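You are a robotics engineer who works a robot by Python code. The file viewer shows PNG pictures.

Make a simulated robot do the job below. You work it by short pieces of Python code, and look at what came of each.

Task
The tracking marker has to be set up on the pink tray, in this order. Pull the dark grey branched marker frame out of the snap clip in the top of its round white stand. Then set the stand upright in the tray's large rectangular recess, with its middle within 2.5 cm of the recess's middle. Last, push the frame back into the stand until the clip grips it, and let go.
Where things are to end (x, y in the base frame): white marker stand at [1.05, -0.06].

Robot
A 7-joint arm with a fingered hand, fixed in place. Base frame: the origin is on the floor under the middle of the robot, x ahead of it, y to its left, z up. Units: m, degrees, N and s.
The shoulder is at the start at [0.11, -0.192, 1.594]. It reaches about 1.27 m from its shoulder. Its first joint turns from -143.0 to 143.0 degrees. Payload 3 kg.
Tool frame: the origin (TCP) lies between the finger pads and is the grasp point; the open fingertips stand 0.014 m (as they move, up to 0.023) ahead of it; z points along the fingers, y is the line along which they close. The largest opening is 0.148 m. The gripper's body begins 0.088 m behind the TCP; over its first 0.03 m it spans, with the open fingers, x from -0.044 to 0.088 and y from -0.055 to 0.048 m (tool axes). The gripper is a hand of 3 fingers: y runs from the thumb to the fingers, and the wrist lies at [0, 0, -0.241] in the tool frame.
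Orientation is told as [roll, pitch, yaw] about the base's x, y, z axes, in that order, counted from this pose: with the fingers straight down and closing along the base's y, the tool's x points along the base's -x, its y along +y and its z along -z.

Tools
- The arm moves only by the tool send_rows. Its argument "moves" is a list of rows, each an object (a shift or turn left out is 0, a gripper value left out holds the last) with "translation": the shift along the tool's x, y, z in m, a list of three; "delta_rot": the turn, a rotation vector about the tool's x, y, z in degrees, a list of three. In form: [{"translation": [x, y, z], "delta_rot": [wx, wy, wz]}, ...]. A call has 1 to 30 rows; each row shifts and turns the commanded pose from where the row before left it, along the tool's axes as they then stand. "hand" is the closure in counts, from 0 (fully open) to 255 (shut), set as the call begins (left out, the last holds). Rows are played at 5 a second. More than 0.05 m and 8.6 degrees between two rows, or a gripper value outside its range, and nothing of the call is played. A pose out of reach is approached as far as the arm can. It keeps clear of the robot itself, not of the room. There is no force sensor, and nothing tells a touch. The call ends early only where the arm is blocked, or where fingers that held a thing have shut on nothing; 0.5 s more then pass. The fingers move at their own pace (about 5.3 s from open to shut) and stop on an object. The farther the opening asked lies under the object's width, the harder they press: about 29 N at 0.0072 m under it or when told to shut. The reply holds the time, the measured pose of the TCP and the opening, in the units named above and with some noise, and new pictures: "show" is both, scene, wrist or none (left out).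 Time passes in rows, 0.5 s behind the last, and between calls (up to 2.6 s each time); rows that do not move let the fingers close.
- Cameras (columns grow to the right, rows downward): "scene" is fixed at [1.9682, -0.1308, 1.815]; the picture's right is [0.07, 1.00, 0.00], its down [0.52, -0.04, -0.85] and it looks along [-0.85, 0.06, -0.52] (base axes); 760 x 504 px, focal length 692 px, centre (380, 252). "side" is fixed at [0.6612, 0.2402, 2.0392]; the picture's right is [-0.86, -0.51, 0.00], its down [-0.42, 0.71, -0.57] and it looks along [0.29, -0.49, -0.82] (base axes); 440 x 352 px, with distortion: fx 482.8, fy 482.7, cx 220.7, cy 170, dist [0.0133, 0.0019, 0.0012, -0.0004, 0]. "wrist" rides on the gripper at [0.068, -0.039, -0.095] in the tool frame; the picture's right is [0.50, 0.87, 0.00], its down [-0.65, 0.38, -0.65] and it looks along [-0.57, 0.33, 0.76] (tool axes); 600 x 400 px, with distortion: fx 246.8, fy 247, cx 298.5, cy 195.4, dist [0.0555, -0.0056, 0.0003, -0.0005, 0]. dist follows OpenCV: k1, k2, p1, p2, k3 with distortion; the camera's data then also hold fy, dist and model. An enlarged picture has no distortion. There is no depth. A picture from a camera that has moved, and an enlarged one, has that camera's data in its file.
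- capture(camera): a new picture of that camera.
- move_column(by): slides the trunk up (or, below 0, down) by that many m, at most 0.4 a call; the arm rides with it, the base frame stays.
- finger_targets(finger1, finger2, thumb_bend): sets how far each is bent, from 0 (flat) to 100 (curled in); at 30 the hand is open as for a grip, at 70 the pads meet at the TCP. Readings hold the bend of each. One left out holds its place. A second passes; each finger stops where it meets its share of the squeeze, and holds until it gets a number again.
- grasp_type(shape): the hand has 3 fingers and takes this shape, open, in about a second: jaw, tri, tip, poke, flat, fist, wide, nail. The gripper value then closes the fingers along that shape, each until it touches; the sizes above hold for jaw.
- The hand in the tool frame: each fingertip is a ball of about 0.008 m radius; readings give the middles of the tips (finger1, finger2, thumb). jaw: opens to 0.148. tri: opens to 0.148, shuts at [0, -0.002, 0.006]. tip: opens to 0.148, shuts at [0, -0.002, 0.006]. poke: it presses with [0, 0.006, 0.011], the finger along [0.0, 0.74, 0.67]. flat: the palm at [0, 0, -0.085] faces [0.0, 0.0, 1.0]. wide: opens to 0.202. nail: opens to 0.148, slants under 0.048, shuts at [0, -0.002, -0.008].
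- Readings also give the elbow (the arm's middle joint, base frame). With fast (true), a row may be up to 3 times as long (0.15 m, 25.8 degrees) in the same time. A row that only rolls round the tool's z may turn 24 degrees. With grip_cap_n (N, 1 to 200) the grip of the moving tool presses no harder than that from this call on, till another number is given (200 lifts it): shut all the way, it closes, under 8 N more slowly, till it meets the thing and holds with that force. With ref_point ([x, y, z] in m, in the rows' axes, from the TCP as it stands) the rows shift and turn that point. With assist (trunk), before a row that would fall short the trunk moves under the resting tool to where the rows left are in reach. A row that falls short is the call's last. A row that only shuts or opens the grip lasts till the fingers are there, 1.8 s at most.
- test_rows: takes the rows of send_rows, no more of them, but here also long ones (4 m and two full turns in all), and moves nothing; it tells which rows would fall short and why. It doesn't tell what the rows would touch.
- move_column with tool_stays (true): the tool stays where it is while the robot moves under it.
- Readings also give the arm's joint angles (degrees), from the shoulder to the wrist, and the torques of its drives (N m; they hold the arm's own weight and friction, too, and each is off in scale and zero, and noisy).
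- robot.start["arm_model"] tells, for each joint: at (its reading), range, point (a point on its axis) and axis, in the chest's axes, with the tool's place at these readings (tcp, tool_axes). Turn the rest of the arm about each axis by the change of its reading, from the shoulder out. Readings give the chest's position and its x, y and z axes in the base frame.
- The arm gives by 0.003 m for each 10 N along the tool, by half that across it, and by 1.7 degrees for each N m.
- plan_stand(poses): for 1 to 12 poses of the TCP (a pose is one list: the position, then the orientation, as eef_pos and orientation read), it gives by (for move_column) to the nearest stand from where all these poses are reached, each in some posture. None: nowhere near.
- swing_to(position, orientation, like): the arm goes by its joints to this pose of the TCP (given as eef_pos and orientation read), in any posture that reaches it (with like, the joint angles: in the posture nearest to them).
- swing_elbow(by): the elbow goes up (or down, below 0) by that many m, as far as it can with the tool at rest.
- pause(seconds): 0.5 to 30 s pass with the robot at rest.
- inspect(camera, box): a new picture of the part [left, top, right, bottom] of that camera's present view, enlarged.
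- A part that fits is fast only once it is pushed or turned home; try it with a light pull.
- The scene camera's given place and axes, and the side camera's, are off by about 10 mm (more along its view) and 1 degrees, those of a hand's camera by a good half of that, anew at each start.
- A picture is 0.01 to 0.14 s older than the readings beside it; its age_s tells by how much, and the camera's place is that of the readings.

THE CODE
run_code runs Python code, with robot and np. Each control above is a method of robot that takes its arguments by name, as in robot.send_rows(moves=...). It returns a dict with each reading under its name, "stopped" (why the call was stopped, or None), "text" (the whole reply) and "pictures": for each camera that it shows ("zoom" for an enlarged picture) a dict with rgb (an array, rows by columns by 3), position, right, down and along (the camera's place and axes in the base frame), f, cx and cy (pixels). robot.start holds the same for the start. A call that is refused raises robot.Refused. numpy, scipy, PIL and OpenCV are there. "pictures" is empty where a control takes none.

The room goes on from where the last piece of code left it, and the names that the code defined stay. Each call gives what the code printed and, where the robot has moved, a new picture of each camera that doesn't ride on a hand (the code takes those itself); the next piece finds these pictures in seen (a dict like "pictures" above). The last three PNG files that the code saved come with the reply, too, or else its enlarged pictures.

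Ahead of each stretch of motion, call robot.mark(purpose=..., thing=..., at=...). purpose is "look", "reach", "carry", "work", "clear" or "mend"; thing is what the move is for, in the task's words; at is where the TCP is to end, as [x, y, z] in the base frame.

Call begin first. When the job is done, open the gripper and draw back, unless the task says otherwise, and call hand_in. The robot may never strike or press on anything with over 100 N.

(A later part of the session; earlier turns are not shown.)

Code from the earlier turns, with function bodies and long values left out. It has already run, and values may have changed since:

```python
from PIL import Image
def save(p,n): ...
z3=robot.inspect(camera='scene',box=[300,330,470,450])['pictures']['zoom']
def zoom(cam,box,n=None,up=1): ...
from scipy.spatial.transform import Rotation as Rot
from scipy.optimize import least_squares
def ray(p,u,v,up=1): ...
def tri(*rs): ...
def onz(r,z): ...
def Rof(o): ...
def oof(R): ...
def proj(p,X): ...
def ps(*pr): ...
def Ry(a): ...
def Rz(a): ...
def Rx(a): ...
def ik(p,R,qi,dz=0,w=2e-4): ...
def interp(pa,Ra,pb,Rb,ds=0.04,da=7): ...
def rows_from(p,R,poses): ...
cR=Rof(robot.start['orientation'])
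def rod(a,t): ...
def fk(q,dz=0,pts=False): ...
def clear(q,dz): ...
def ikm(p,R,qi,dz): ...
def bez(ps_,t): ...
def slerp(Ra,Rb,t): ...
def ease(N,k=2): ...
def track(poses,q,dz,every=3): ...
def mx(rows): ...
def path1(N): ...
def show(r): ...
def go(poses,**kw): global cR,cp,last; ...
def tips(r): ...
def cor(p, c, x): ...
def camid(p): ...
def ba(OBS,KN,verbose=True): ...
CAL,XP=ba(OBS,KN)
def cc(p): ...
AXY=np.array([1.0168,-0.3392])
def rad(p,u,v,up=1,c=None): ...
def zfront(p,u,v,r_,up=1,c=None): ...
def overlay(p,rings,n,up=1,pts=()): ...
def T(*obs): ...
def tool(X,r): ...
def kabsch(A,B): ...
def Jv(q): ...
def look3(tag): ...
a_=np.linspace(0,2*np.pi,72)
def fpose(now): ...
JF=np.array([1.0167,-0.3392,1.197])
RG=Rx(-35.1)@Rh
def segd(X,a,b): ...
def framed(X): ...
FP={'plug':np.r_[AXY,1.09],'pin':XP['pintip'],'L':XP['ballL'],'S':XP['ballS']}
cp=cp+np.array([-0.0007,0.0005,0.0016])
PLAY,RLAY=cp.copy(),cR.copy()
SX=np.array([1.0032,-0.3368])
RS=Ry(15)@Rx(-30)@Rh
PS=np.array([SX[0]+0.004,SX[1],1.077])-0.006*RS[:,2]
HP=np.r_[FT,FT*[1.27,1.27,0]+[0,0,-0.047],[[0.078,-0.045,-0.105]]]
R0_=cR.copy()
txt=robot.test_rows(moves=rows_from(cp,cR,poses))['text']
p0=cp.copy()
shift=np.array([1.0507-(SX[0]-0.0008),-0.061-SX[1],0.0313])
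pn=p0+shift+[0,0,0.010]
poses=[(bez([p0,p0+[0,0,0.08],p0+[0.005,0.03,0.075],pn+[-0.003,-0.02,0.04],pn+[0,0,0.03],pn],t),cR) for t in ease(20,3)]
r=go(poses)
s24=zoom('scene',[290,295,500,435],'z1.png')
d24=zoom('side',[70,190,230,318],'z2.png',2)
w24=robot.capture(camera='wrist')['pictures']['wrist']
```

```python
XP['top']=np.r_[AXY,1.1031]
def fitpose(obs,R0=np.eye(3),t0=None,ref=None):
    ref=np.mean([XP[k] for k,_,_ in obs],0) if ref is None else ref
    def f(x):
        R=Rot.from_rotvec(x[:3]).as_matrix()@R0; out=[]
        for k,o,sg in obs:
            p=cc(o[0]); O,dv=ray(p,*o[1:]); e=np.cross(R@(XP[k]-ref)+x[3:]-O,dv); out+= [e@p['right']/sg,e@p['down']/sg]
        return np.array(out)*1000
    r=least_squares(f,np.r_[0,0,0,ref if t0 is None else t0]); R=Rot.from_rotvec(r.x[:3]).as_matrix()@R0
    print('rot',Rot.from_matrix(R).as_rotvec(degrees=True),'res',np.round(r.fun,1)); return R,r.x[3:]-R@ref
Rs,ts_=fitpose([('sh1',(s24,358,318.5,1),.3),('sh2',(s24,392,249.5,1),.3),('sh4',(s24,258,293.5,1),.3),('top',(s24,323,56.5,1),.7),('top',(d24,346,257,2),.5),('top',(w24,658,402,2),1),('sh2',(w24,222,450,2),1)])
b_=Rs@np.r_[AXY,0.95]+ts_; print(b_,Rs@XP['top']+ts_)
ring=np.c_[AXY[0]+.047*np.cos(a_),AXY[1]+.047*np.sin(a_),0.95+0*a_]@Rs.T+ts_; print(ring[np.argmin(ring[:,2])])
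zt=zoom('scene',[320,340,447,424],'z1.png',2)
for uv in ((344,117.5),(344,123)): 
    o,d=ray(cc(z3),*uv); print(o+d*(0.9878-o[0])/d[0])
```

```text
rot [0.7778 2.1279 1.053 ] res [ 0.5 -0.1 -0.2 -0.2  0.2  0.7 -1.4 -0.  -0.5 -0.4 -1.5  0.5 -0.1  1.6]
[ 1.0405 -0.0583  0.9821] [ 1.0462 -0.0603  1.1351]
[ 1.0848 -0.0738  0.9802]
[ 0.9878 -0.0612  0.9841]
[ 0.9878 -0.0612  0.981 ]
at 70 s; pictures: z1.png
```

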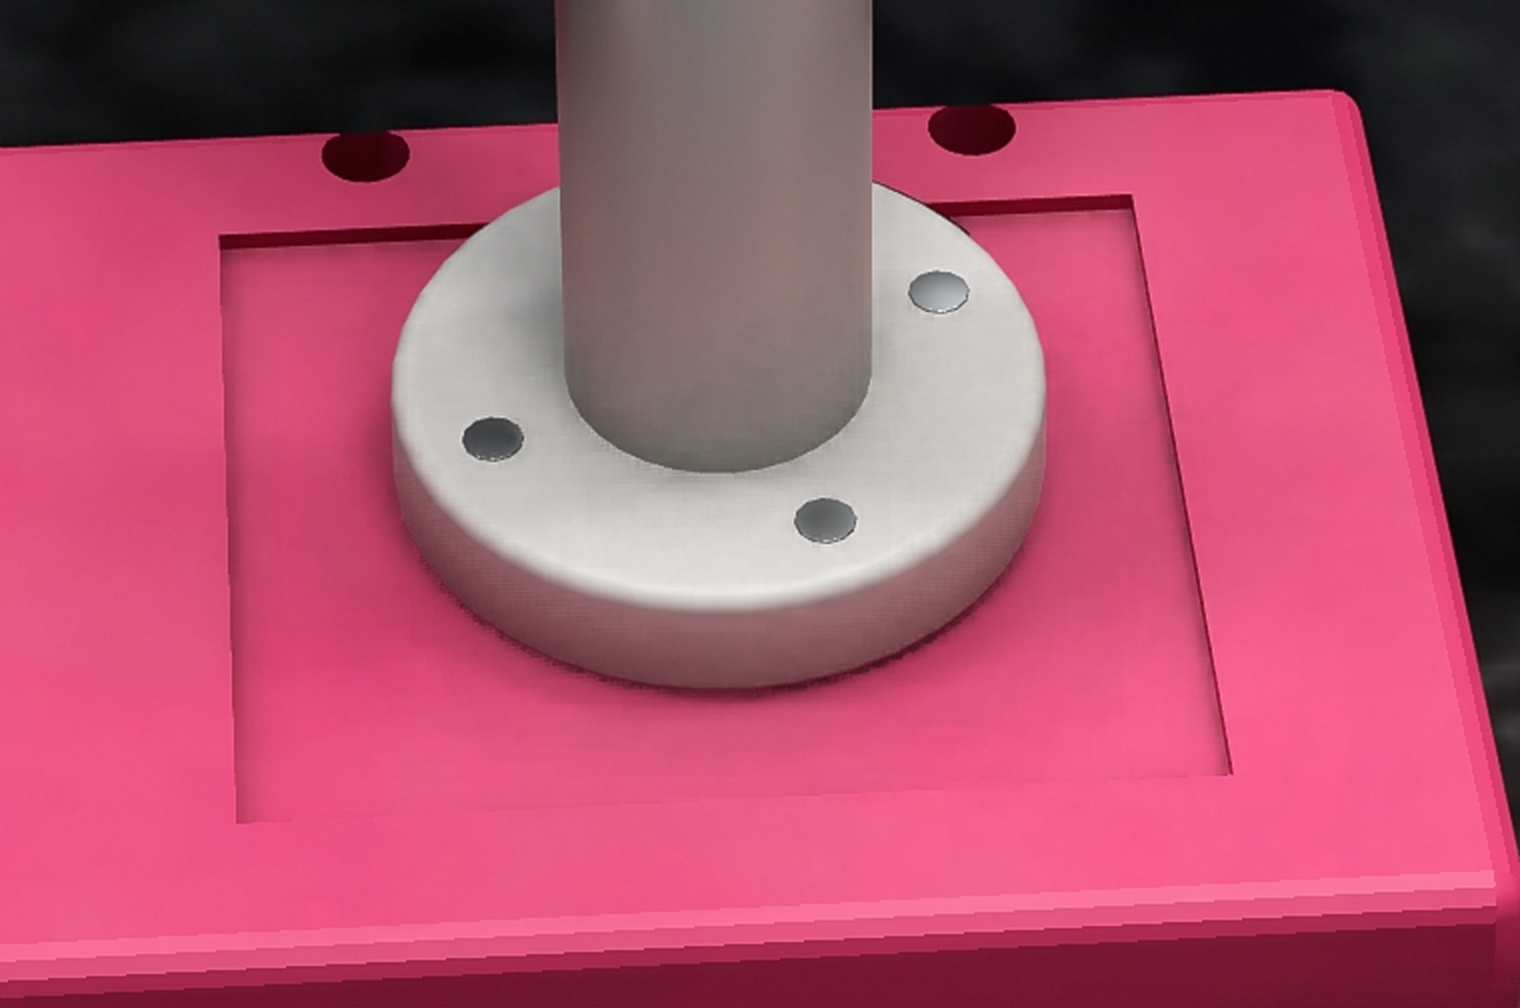

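```python
rv=Rot.from_matrix(Rs).as_rotvec(); rv[2]=0; Rc=Rot.from_rotvec(-rv).as_matrix()
tgt=np.array([1.0505,-0.061,0.9802]); p0=cp.copy(); R0_=cR.copy(); poses=[]
for t,h in ((0.25,0.0035),(0.65,0.0035),(0.95,0.0025),(1,0.001),(1,0)):
    Rt=slerp(np.eye(3),Rc,t); bb=b_+(tgt-b_)*t; bb[2]=tgt[2]+h; poses.append((bb+Rt@(p0-b_),Rt@R0_))
r=go(poses); r25=r
s25=zoom('scene',[290,295,500,435],'z1.png')
d25=zoom('side',[70,190,230,318],'z2.png',2)
```

```text
{'stopped': None, 'clock': 71.8, 'eef_pos': [1.0571, -0.0601, 1.1194], 'finger_gap': 0.0474, 'bend': [62.0, 59.0, 56.0], 'fingertips': [[0.0215, 0.0104, 0.0046], [-0.026, 0.0134, 0.005], [-0.001, -0.0313, 0.0052]], 'joint angles': [16.9, 12.5, -22.0, 14.6, -45.8, -8.7, 70.7], 'joint torques': [0.03, 21.88, -4.49, 8.91, -0.46, 2.19, 0.47], 'chest position': [0.0032, -0.0012, 1.5079]}
pos err [0.     0.0011 0.0011] rot err [0.3054 0.1465 0.1607]
at 72 s; pictures: scene, side, z1.png, z2.png
```

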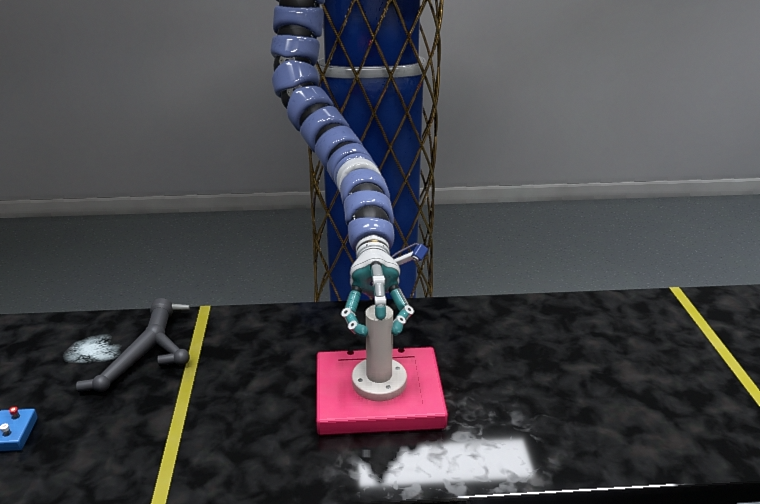

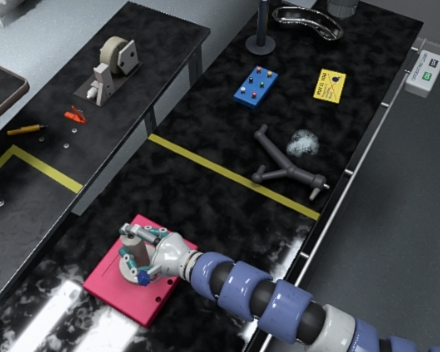

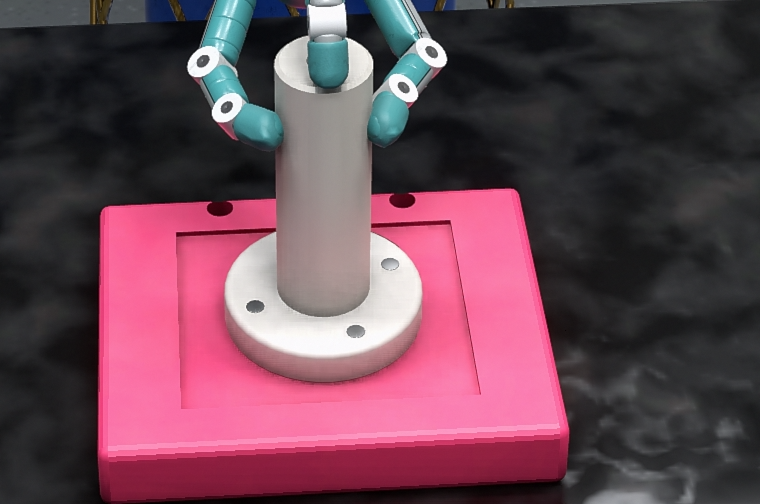

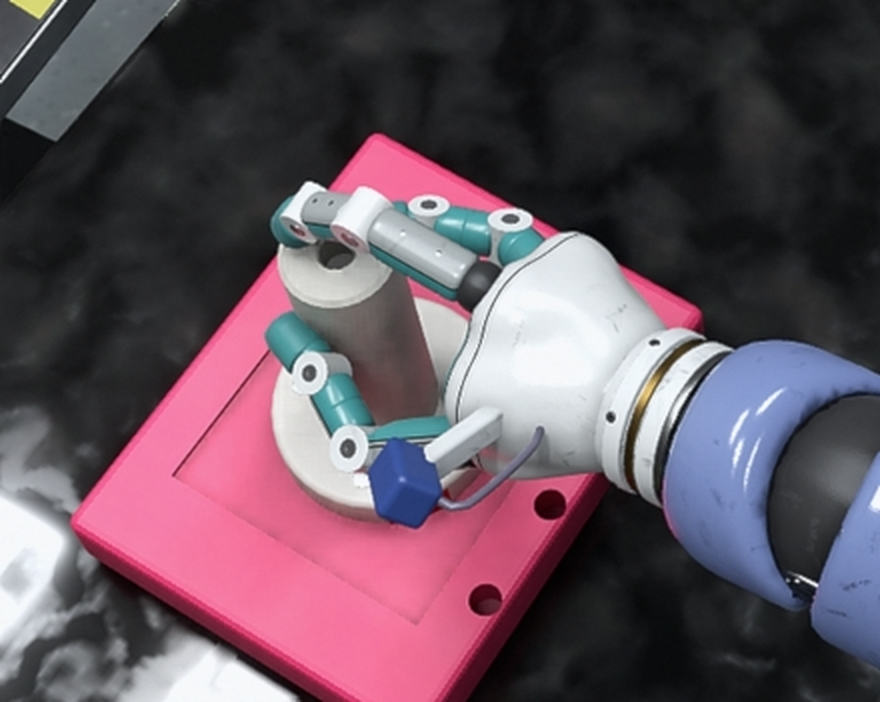

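```python
robot.mark(purpose='clear',thing='white marker stand',at=[float(a) for a in cp-0.06*cR[:,2]])
pn=cp-[0,0,0.0007]
r=go([(pn,cR)]*3,hand=100,grip_cap_n=200); r26=r
s26=zoom('scene',[290,295,500,435],'z1.png')
zc13=zoom('scene',[55,290,215,396],'z2.png')
zd13=zoom('side',[235,118,345,206],'z3.png',2)
```

```text
{'stopped': None, 'clock': 73.4, 'eef_pos': [1.0564, -0.0607, 1.1184], 'finger_gap': 0.0894, 'bend': [46.0, 46.0, 46.0], 'fingertips': [[0.0467, 0.0255, 0.0061], [-0.0467, 0.0267, 0.0065], [-0.0002, -0.0534, 0.0065]], 'joint angles': [16.8, 12.5, -21.9, 14.6, -45.8, -8.6, 70.9], 'joint torques': [-0.74, 19.12, -4.44, 5.49, -0.38, 0.86, 0.33], 'chest position': [0.003, -0.0012, 1.5078]}
pos err [-0.0007  0.0005  0.0008] rot err [ 0.2124  0.1819 -0.0395]
at 73 s; pictures: scene, side, z1.png, z2.png, z3.png
```

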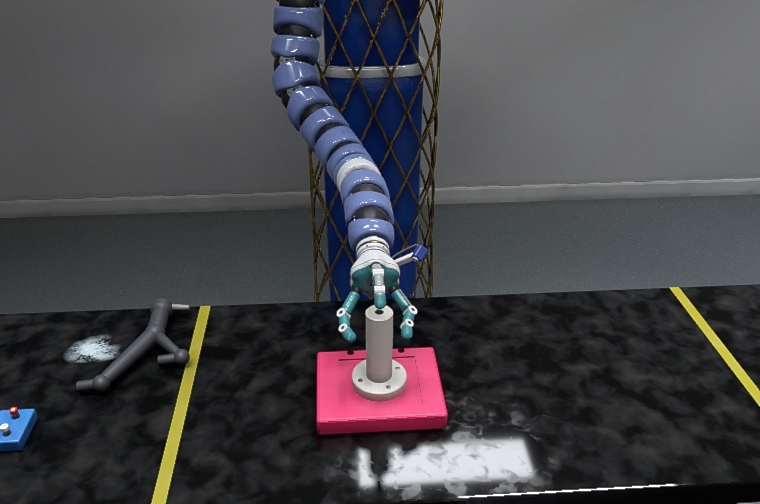

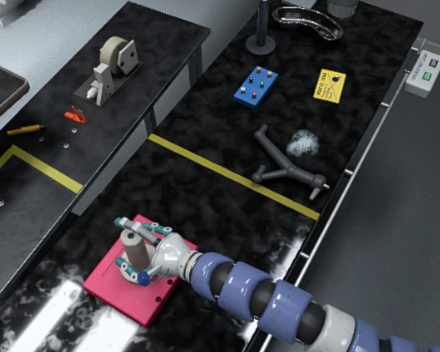

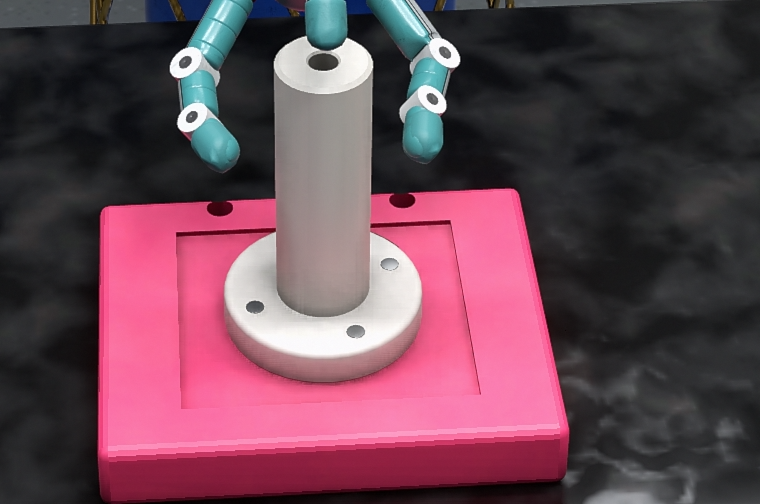

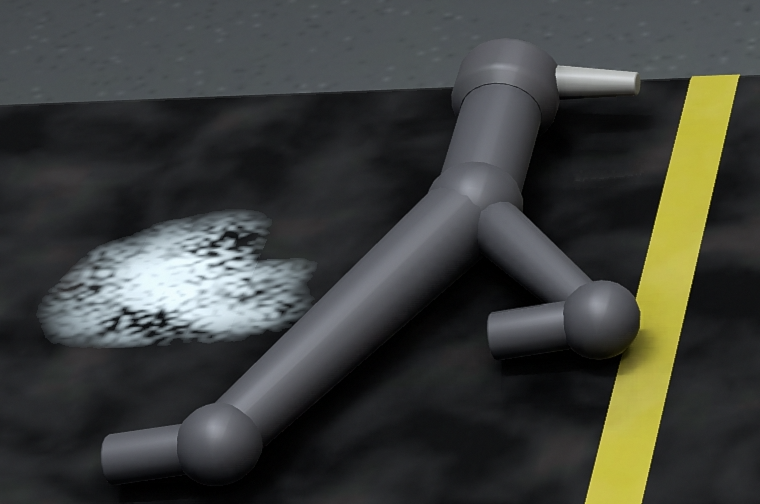

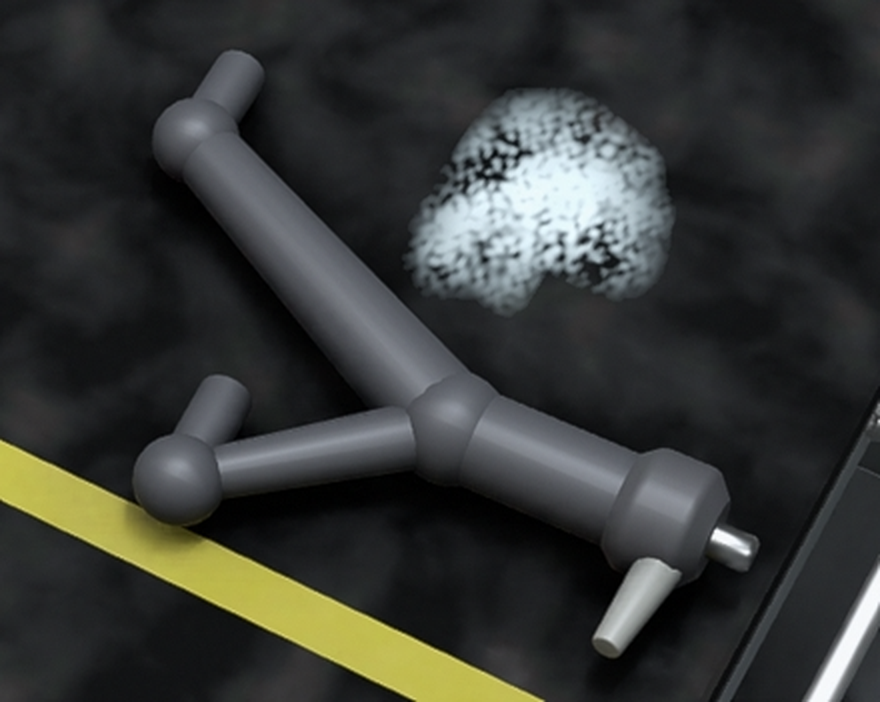

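```python
now={'ballL':T((zc13,219.5,444,1),(zd13,196,139,2))[0],'ballS':T((zc13,602,319.5,1),(zd13,177.5,479,2))[0],'pintip':T((zc13,638,83,1),(zd13,607,645,2))[0]}
print(now); Rk,tk=fpose(now)
print('plug end',(onz(ray(cc(zd13),749,553,2),(Rk@np.r_[AXY,1.089]+tk)[2])-tk)@Rk-np.r_[AXY,0])
PG2=JF+[-0.005,0.0055,0.001]
Rg=Rk@RG; pg=Rk@PG2+tk; print(pg,Rg[:,2],PLAY)
ST=np.array([1.0505,-0.061])
p0=cp.copy(); R0_=cR.copy(); poses=[]
for t in ease(30,3):
    s_=np.clip((t-0.1)/0.78,0,1); s_=0.5*s_+0.5*s_*s_*(3-2*s_)
    poses.append((bez([p0,p0-0.06*R0_[:,2],p0-0.16*R0_[:,2],[0.92,-0.27,1.17],pg-0.18*Rg[:,2],pg-0.05*Rg[:,2],pg],t),slerp(R0_,Rg,s_)))
cl1=[min(round(float(segd(p+R@f,np.r_[ST,.99],np.r_[ST,1.12])-0.0225),3) for f in HP) for p,R in poses]
SX=ST; cl2=[min(round(float(framed(p+R@f)),3) for f in HP[:3]) for p,R in poses[-10:]]
print(cl1,cl2); rows=rows_from(cp,cR,poses); print(mx(rows))
txt=robot.test_rows(moves=rows)['text']; print(txt); assert 'every row' in txt and min(cl1)>0.014 and min(cl2)>0.013
robot.mark(purpose='reach',thing='dark grey branched marker frame',at=[float(a) for a in pg])
r=go(poses); r27=r; print((tips(r)-tk)@Rk-JF)
zc14=zoom('scene',[55,290,215,396],'z1.png')
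s27=zoom('scene',[316,290,443,374],'z2.png',2)
d27=zoom('side',[105,225,178,284],'z3.png',2)
```

```text
{'ballL': array([ 1.0021, -0.5544,  0.9658]), 'ballS': array([ 0.9393, -0.4234,  0.9658]), 'pintip': array([ 0.7885, -0.4333,  0.9718])}
rot [-1.2678 92.2174 -0.5205] res [0.0003 0.0005 0.0002]
1.09 [ 0.7614 -0.4876  0.9738]
1.103 [ 0.7744 -0.4875  0.9733]
1.197 [ 0.8683 -0.4867  0.9696]
plug end [-0.0001 -0.0003  1.0916]
[ 0.8695 -0.4811  0.9746] [-0.0387 -0.0199 -0.9991] [ 0.8677 -0.4811  0.9686]
[0.024, 0.024, 0.026, 0.03, 0.037, 0.045, 0.055, 0.066, 0.08, 0.095, 0.113, 0.134, 0.157, 0.182, 0.207, 0.234, 0.253, 0.266, 0.279, 0.292, 0.303, 0.313, 0.321, 0.328, 0.333, 0.337, 0.34, 0.341, 0.341, 0.341] [0.091, 0.077, 0.065, 0.053, 0.043, 0.032, 0.022, 0.018, 0.017, 0.017]
(np.float64(0.0298), np.float64(4.72))
every row is in reach
fingertips at the last pose, as now bent (base frame): [[0.922, -0.476, 0.966], [0.848, -0.53, 0.97], [0.839, -0.438, 0.968]]
{'stopped': None, 'clock': 80.9, 'eef_pos': [0.87, -0.4809, 0.9748], 'finger_gap': 0.0894, 'bend': [46.0, 46.0, 46.0], 'fingertips': [[0.0467, 0.0255, 0.0061], [-0.0467, 0.0267, 0.0065], [-0.0002, -0.0534, 0.0065]], 'joint angles': [36.8, 27.3, -11.4, 1.1, -4.7, -29.6, 40.5], 'joint torques': [-0.71, 24.54, -0.39, 6.08, -0.14, -0.29, 0.39], 'chest position': [0.0033, -0.0024, 1.5076]}
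pos err [0.0005 0.0002 0.0002] rot err [ 0.0472 -0.1713 -0.1785]
[[ 0.0007  0.0115  0.0544]
 [ 0.0013 -0.0429 -0.0215]
 [ 0.0013  0.0494 -0.0292]]
at 81 s; pictures: scene, side, z1.png, z2.png, z3.png
```

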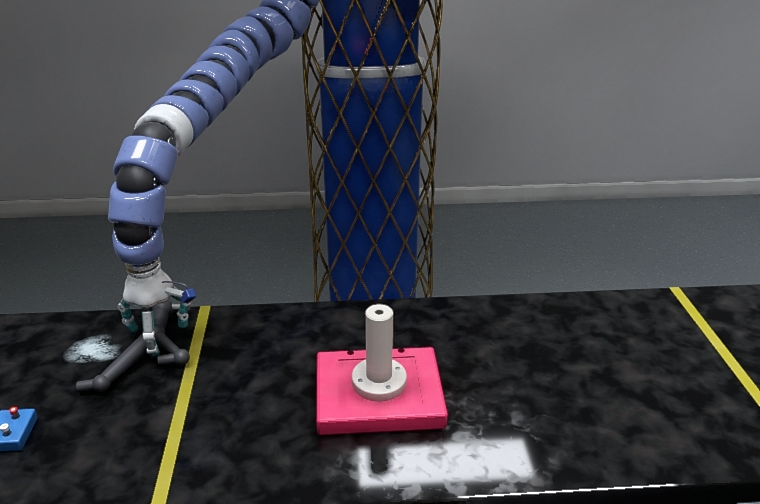

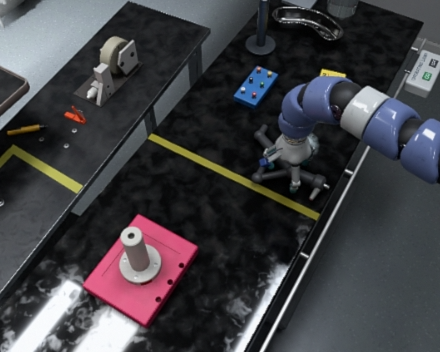

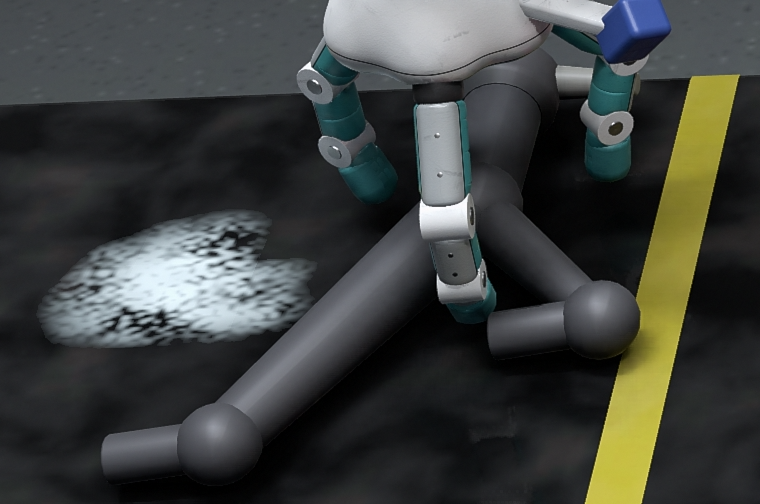

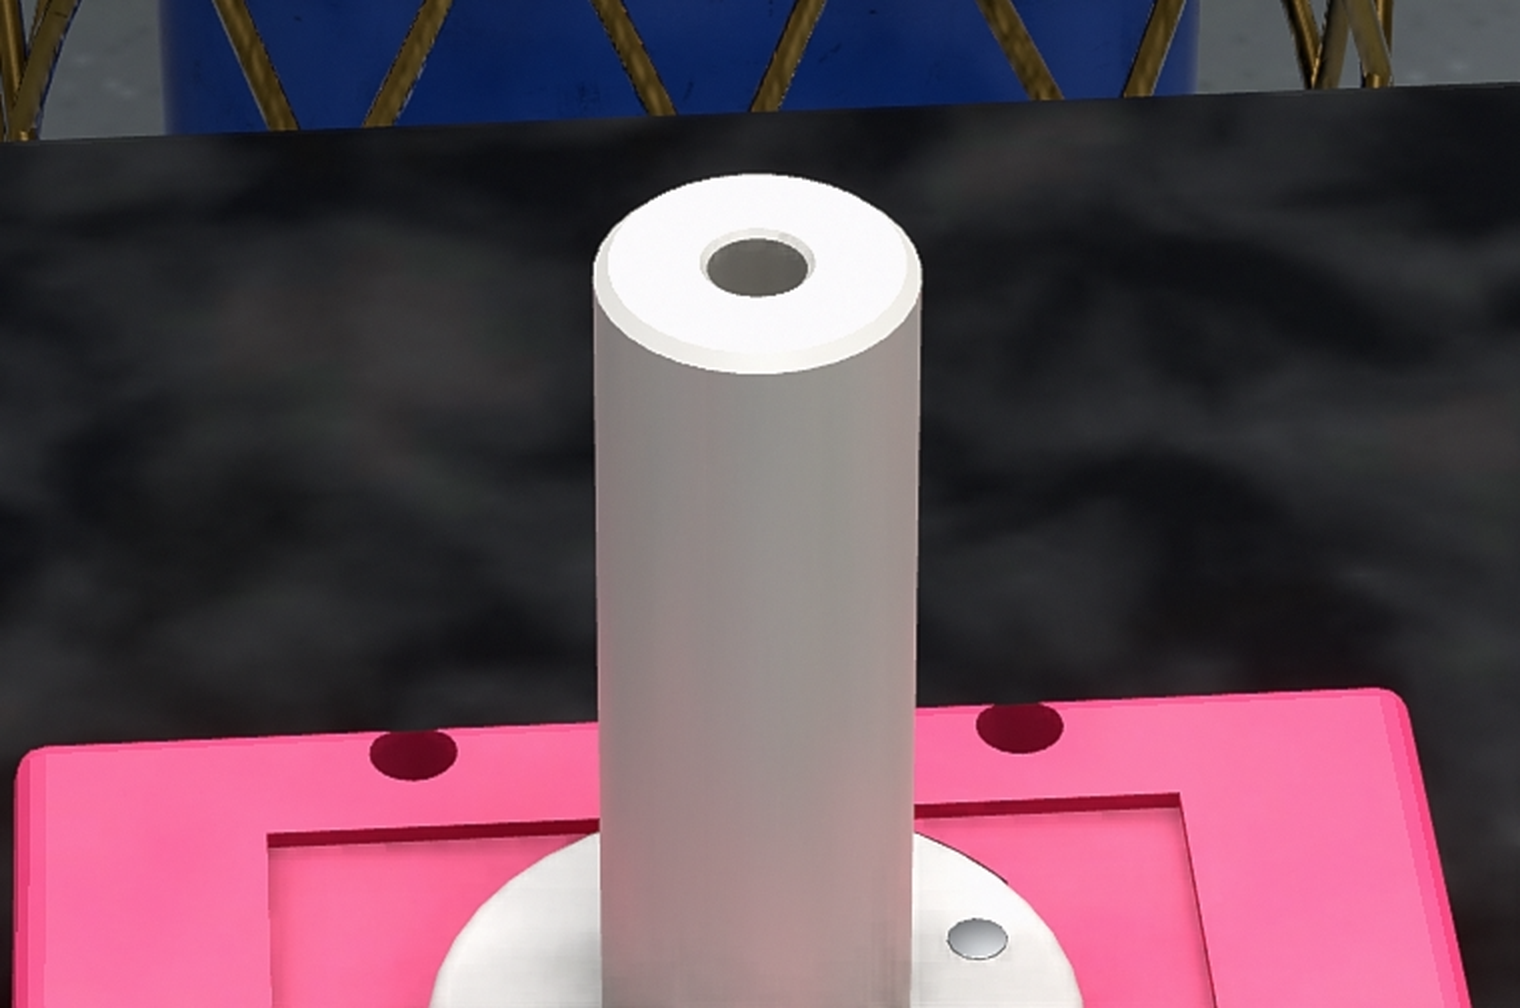

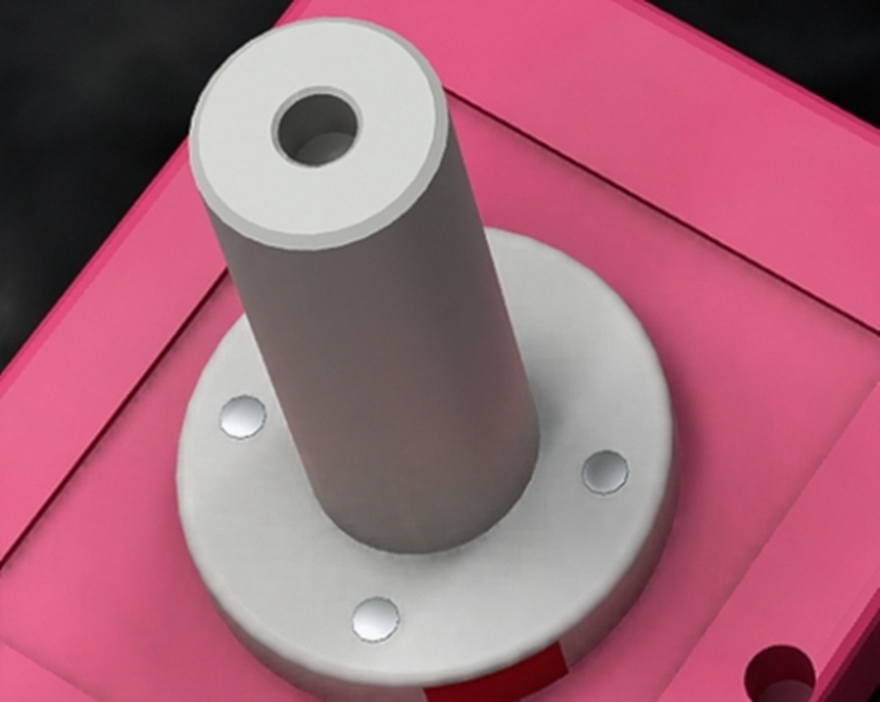

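```python
SOCK=T((s27,757.5,262,2),(d27,317.5,127,2)); h1=T((s26,355.5,331.5,1),(d27,243,417,2)); h2=T((s27,977,939,2),(d27,375.5,620,2))
h3=onz(ray(cc(d27),605,472,2),h1[0][2]); h4=onz(ray(cc(s26),255,307),h1[0][2])
print(SOCK,h1,h2,np.mean([h1[0],h2[0],h3,h4],0))
Rs,ts_,e=kabsch([XP['sh1'],XP['sh2'],XP['sh3'],XP['sh4'],XP['top']],[h1[0],h2[0],h3,h4,SOCK[0]]); print(Rot.from_matrix(Rs).as_rotvec(degrees=True),e)
r=go([(cp,cR)]*3,hand=255); r28=r; print((tips(r)-tk)@Rk-JF)
zc15=zoom('scene',[55,290,215,396],'z1.png')
zd15=zoom('side',[235,118,345,206],'z2.png',2)
w28=robot.capture(camera='wrist')['pictures']['wrist']; Image.fromarray(w28['rgb']).resize((1200,800),Image.LANCZOS).save('z3.png')
```

```text
(array([ 1.0509, -0.0604,  1.1351]), np.float64(0.0)) (array([ 1.0846, -0.0474,  1.0008]), np.float64(0.1)) (array([ 1.0379, -0.027 ,  1.0007]), np.float64(0.1)) [ 1.0512 -0.0605  1.0008]
[-0.0424 -0.0259  1.55  ] [0.0002 0.0001 0.     0.0002 0.0002]
{'stopped': None, 'clock': 84.0, 'eef_pos': [0.8699, -0.4811, 0.9744], 'finger_gap': 0.0396, 'bend': [59.0, 58.0, 62.0], 'fingertips': [[0.0251, 0.0151, 0.005], [-0.0262, 0.0149, 0.0051], [0.0004, -0.0222, 0.0057]], 'joint angles': [36.8, 27.3, -11.3, 1.1, -4.7, -29.6, 40.5], 'joint torques': [-1.5, 26.46, 0.22, 6.73, -0.19, 0.03, 0.38], 'chest position': [0.0034, -0.0025, 1.5076]}
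pos err [ 0.0004  0.     -0.0002] rot err [ 0.0472 -0.1713 -0.1785]
[[ 0.0001  0.0075  0.0307]
 [ 0.0003 -0.0217 -0.0115]
 [ 0.0009  0.024  -0.0109]]
at 84 s; pictures: scene, side, z1.png, z2.png, z3.png
```

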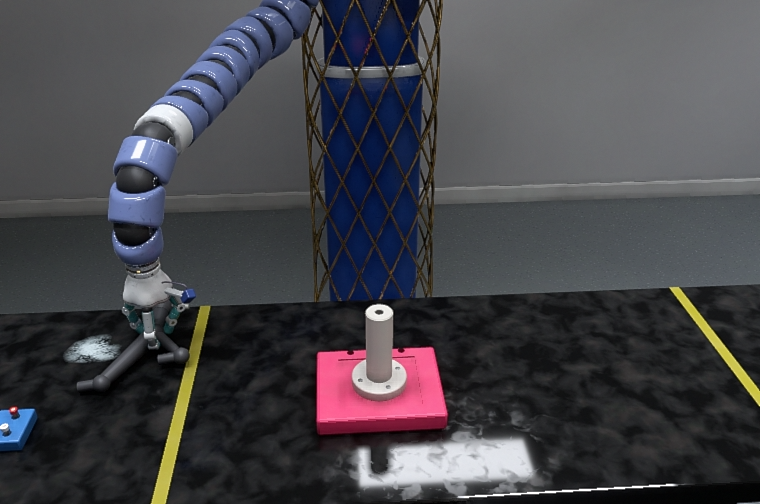

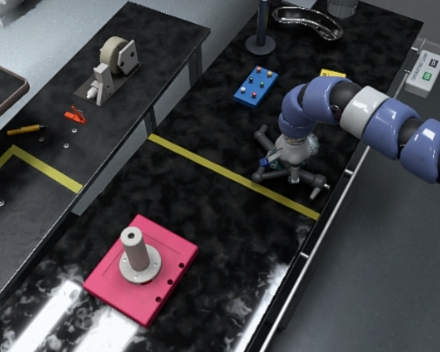

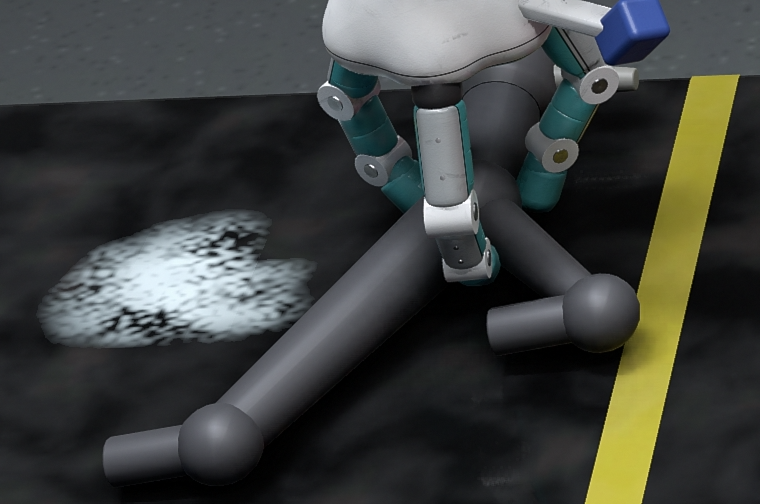

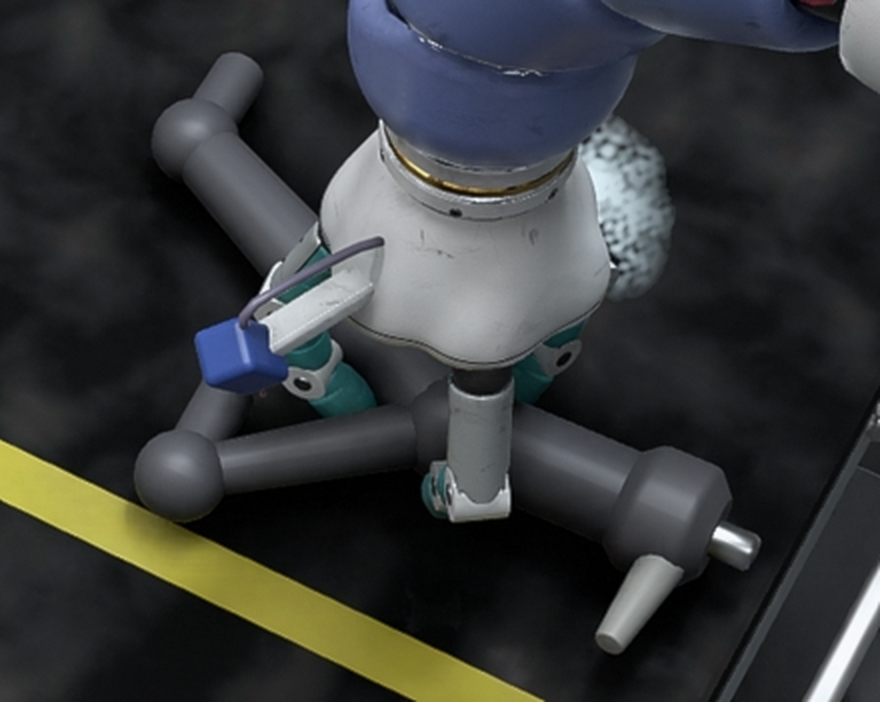

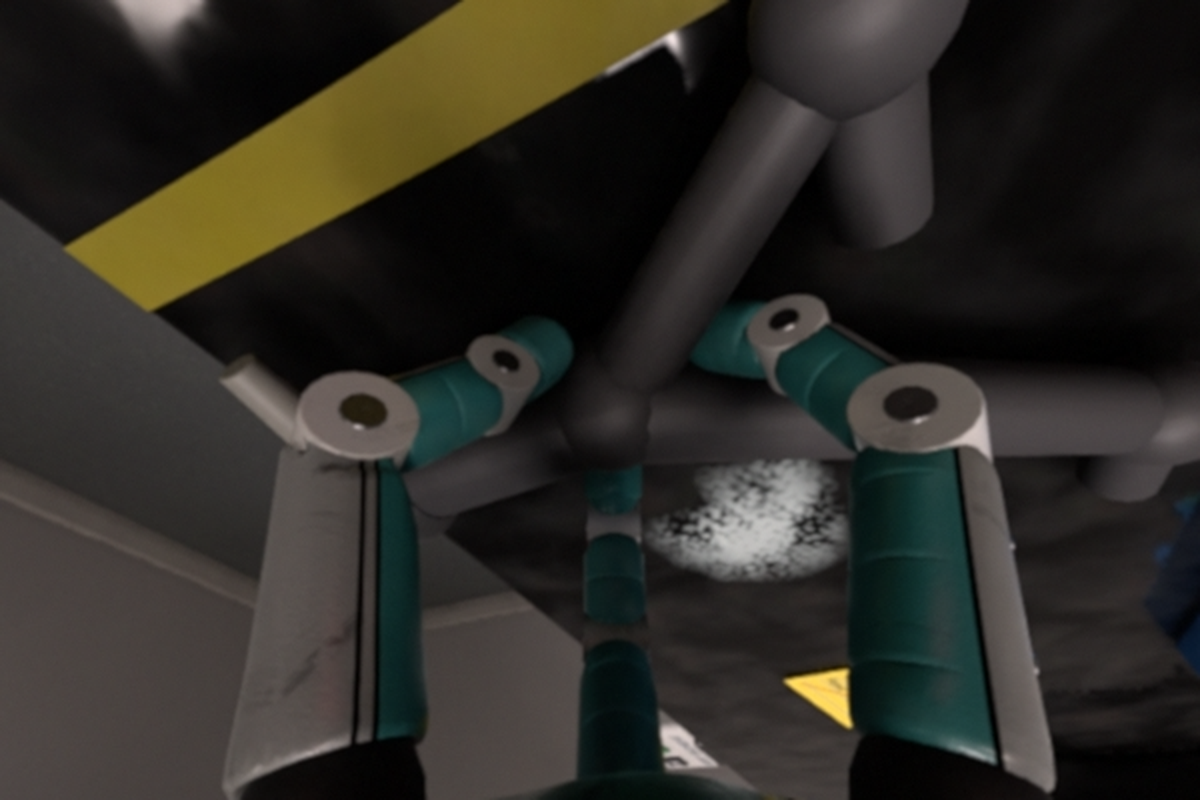

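```python
now={'ballL':T((zc15,221,444,1),(zd15,194.5,140,2))[0],'ballS':T((zc15,601,313,1),(zd15,178.5,476,2))[0],'pintip':T((zc15,636,79,1),(zd15,610,641,2))[0]}
Rk,tk=fpose(now)
Rin=cR.T@Rk; jin=cR.T@(Rk@JF+tk-cp)
SK=SOCK[0]+[0.0001,0,0]; RF=Rz(1.5)
Jseat=SK+[0,0,1.197-1.1031]
Rins=RF@Rin.T; pseat=Jseat-Rins@jin; pn=pseat+[0,0,0.0126+0.013]; print(pseat,Rins[:,2])
p0=cp.copy(); R0_=cR.copy(); poses=[]
for t in ease(30,3):
    s_=np.clip((t-0.04)/0.82,0,1); s_=0.5*s_+0.5*s_*s_*(3-2*s_)
    poses.append((bez([p0,p0+[0,0,0.10],[0.89,-0.42,1.24],pn+[-0.06,-0.14,0.06],pn+[0,0,0.05],pn],t),slerp(R0_,Rins,s_)))
rows=rows_from(cp,cR,poses); print(mx(rows)); txt=robot.test_rows(moves=rows)['text']; print(txt)
cl=[];hz=[]
for p,R in poses:
    W={k:p+R@(jin+Rin@(v-JF)) for k,v in FP.items()}
    cl.append(round(min(max(np.hypot(*(v-SK)[:2])-0.0225,v[2]-SK[2]) for v in W.values()),3)); hz.append(round(min(v[2] for v in W.values())-.95,3))
print(np.array(cl),np.array(hz))
assert 'every row' in txt and min(cl)>0.011 and min(hz)>0.018
robot.mark(purpose='carry',thing='dark grey branched marker frame: bring it over the stand on the tray',at=[float(a) for a in pn])
r=go(poses); r29=r
zc16=zoom('scene',[260,140,520,313],'z1.png',2)
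zd16=zoom('side',[65,100,255,252],'z2.png',3)
za16=zoom('scene',[316,255,443,339],'z3.png',2)
```

```text
rot [-0.5153 91.954   0.7493] res [0.0002 0.0004 0.0002]
1.09 [ 0.7612 -0.4884  0.9743]
1.103 [ 0.7742 -0.4882  0.9738]
1.197 [ 0.8682 -0.4869  0.9706]
[ 1.047  -0.0547  1.2303] [ 1.      0.004  -0.0048]
(np.float64(0.0301), np.float64(5.19))
every row is in reach
fingertips at the last pose, as now bent (base frame): [[1.052, -0.052, 1.286], [1.052, -0.082, 1.243], [1.051, -0.036, 1.244]]
[0.358 0.357 0.355 0.351 0.345 0.336 0.324 0.311 0.295 0.277 0.257 0.235 0.212 0.187 0.162 0.174 0.158 0.128 0.098 0.071 0.071 0.061 0.043 0.041
 0.037 0.032 0.025 0.019 0.015 0.013] [0.021 0.03  0.048 0.068 0.085 0.1   0.115 0.13  0.143 0.156 0.167 0.178 0.187 0.196 0.204 0.21  0.216 0.221 0.225 0.228 0.229 0.229 0.228 0.226
 0.222 0.217 0.21  0.204 0.2   0.198]
{'stopped': None, 'clock': 91.0, 'eef_pos': [1.0461, -0.056, 1.2559], 'finger_gap': 0.0394, 'bend': [59.0, 59.0, 62.0], 'fingertips': [[0.0252, 0.0132, 0.0049], [-0.0262, 0.0149, 0.0051], [0.0006, -0.0201, 0.0044]], 'joint angles': [16.3, 12.0, -25.2, 17.4, -42.8, -7.4, 56.0], 'joint torques': [-0.66, 20.86, -6.1, 5.12, -0.23, 2.24, 0.41], 'chest position': [0.0036, -0.0017, 1.5113]}
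pos err [-0.0009 -0.0013  0.    ] rot err [0.2548 0.1763 0.0298]
at 91 s; pictures: scene, side, z1.png, z2.png, z3.png
```

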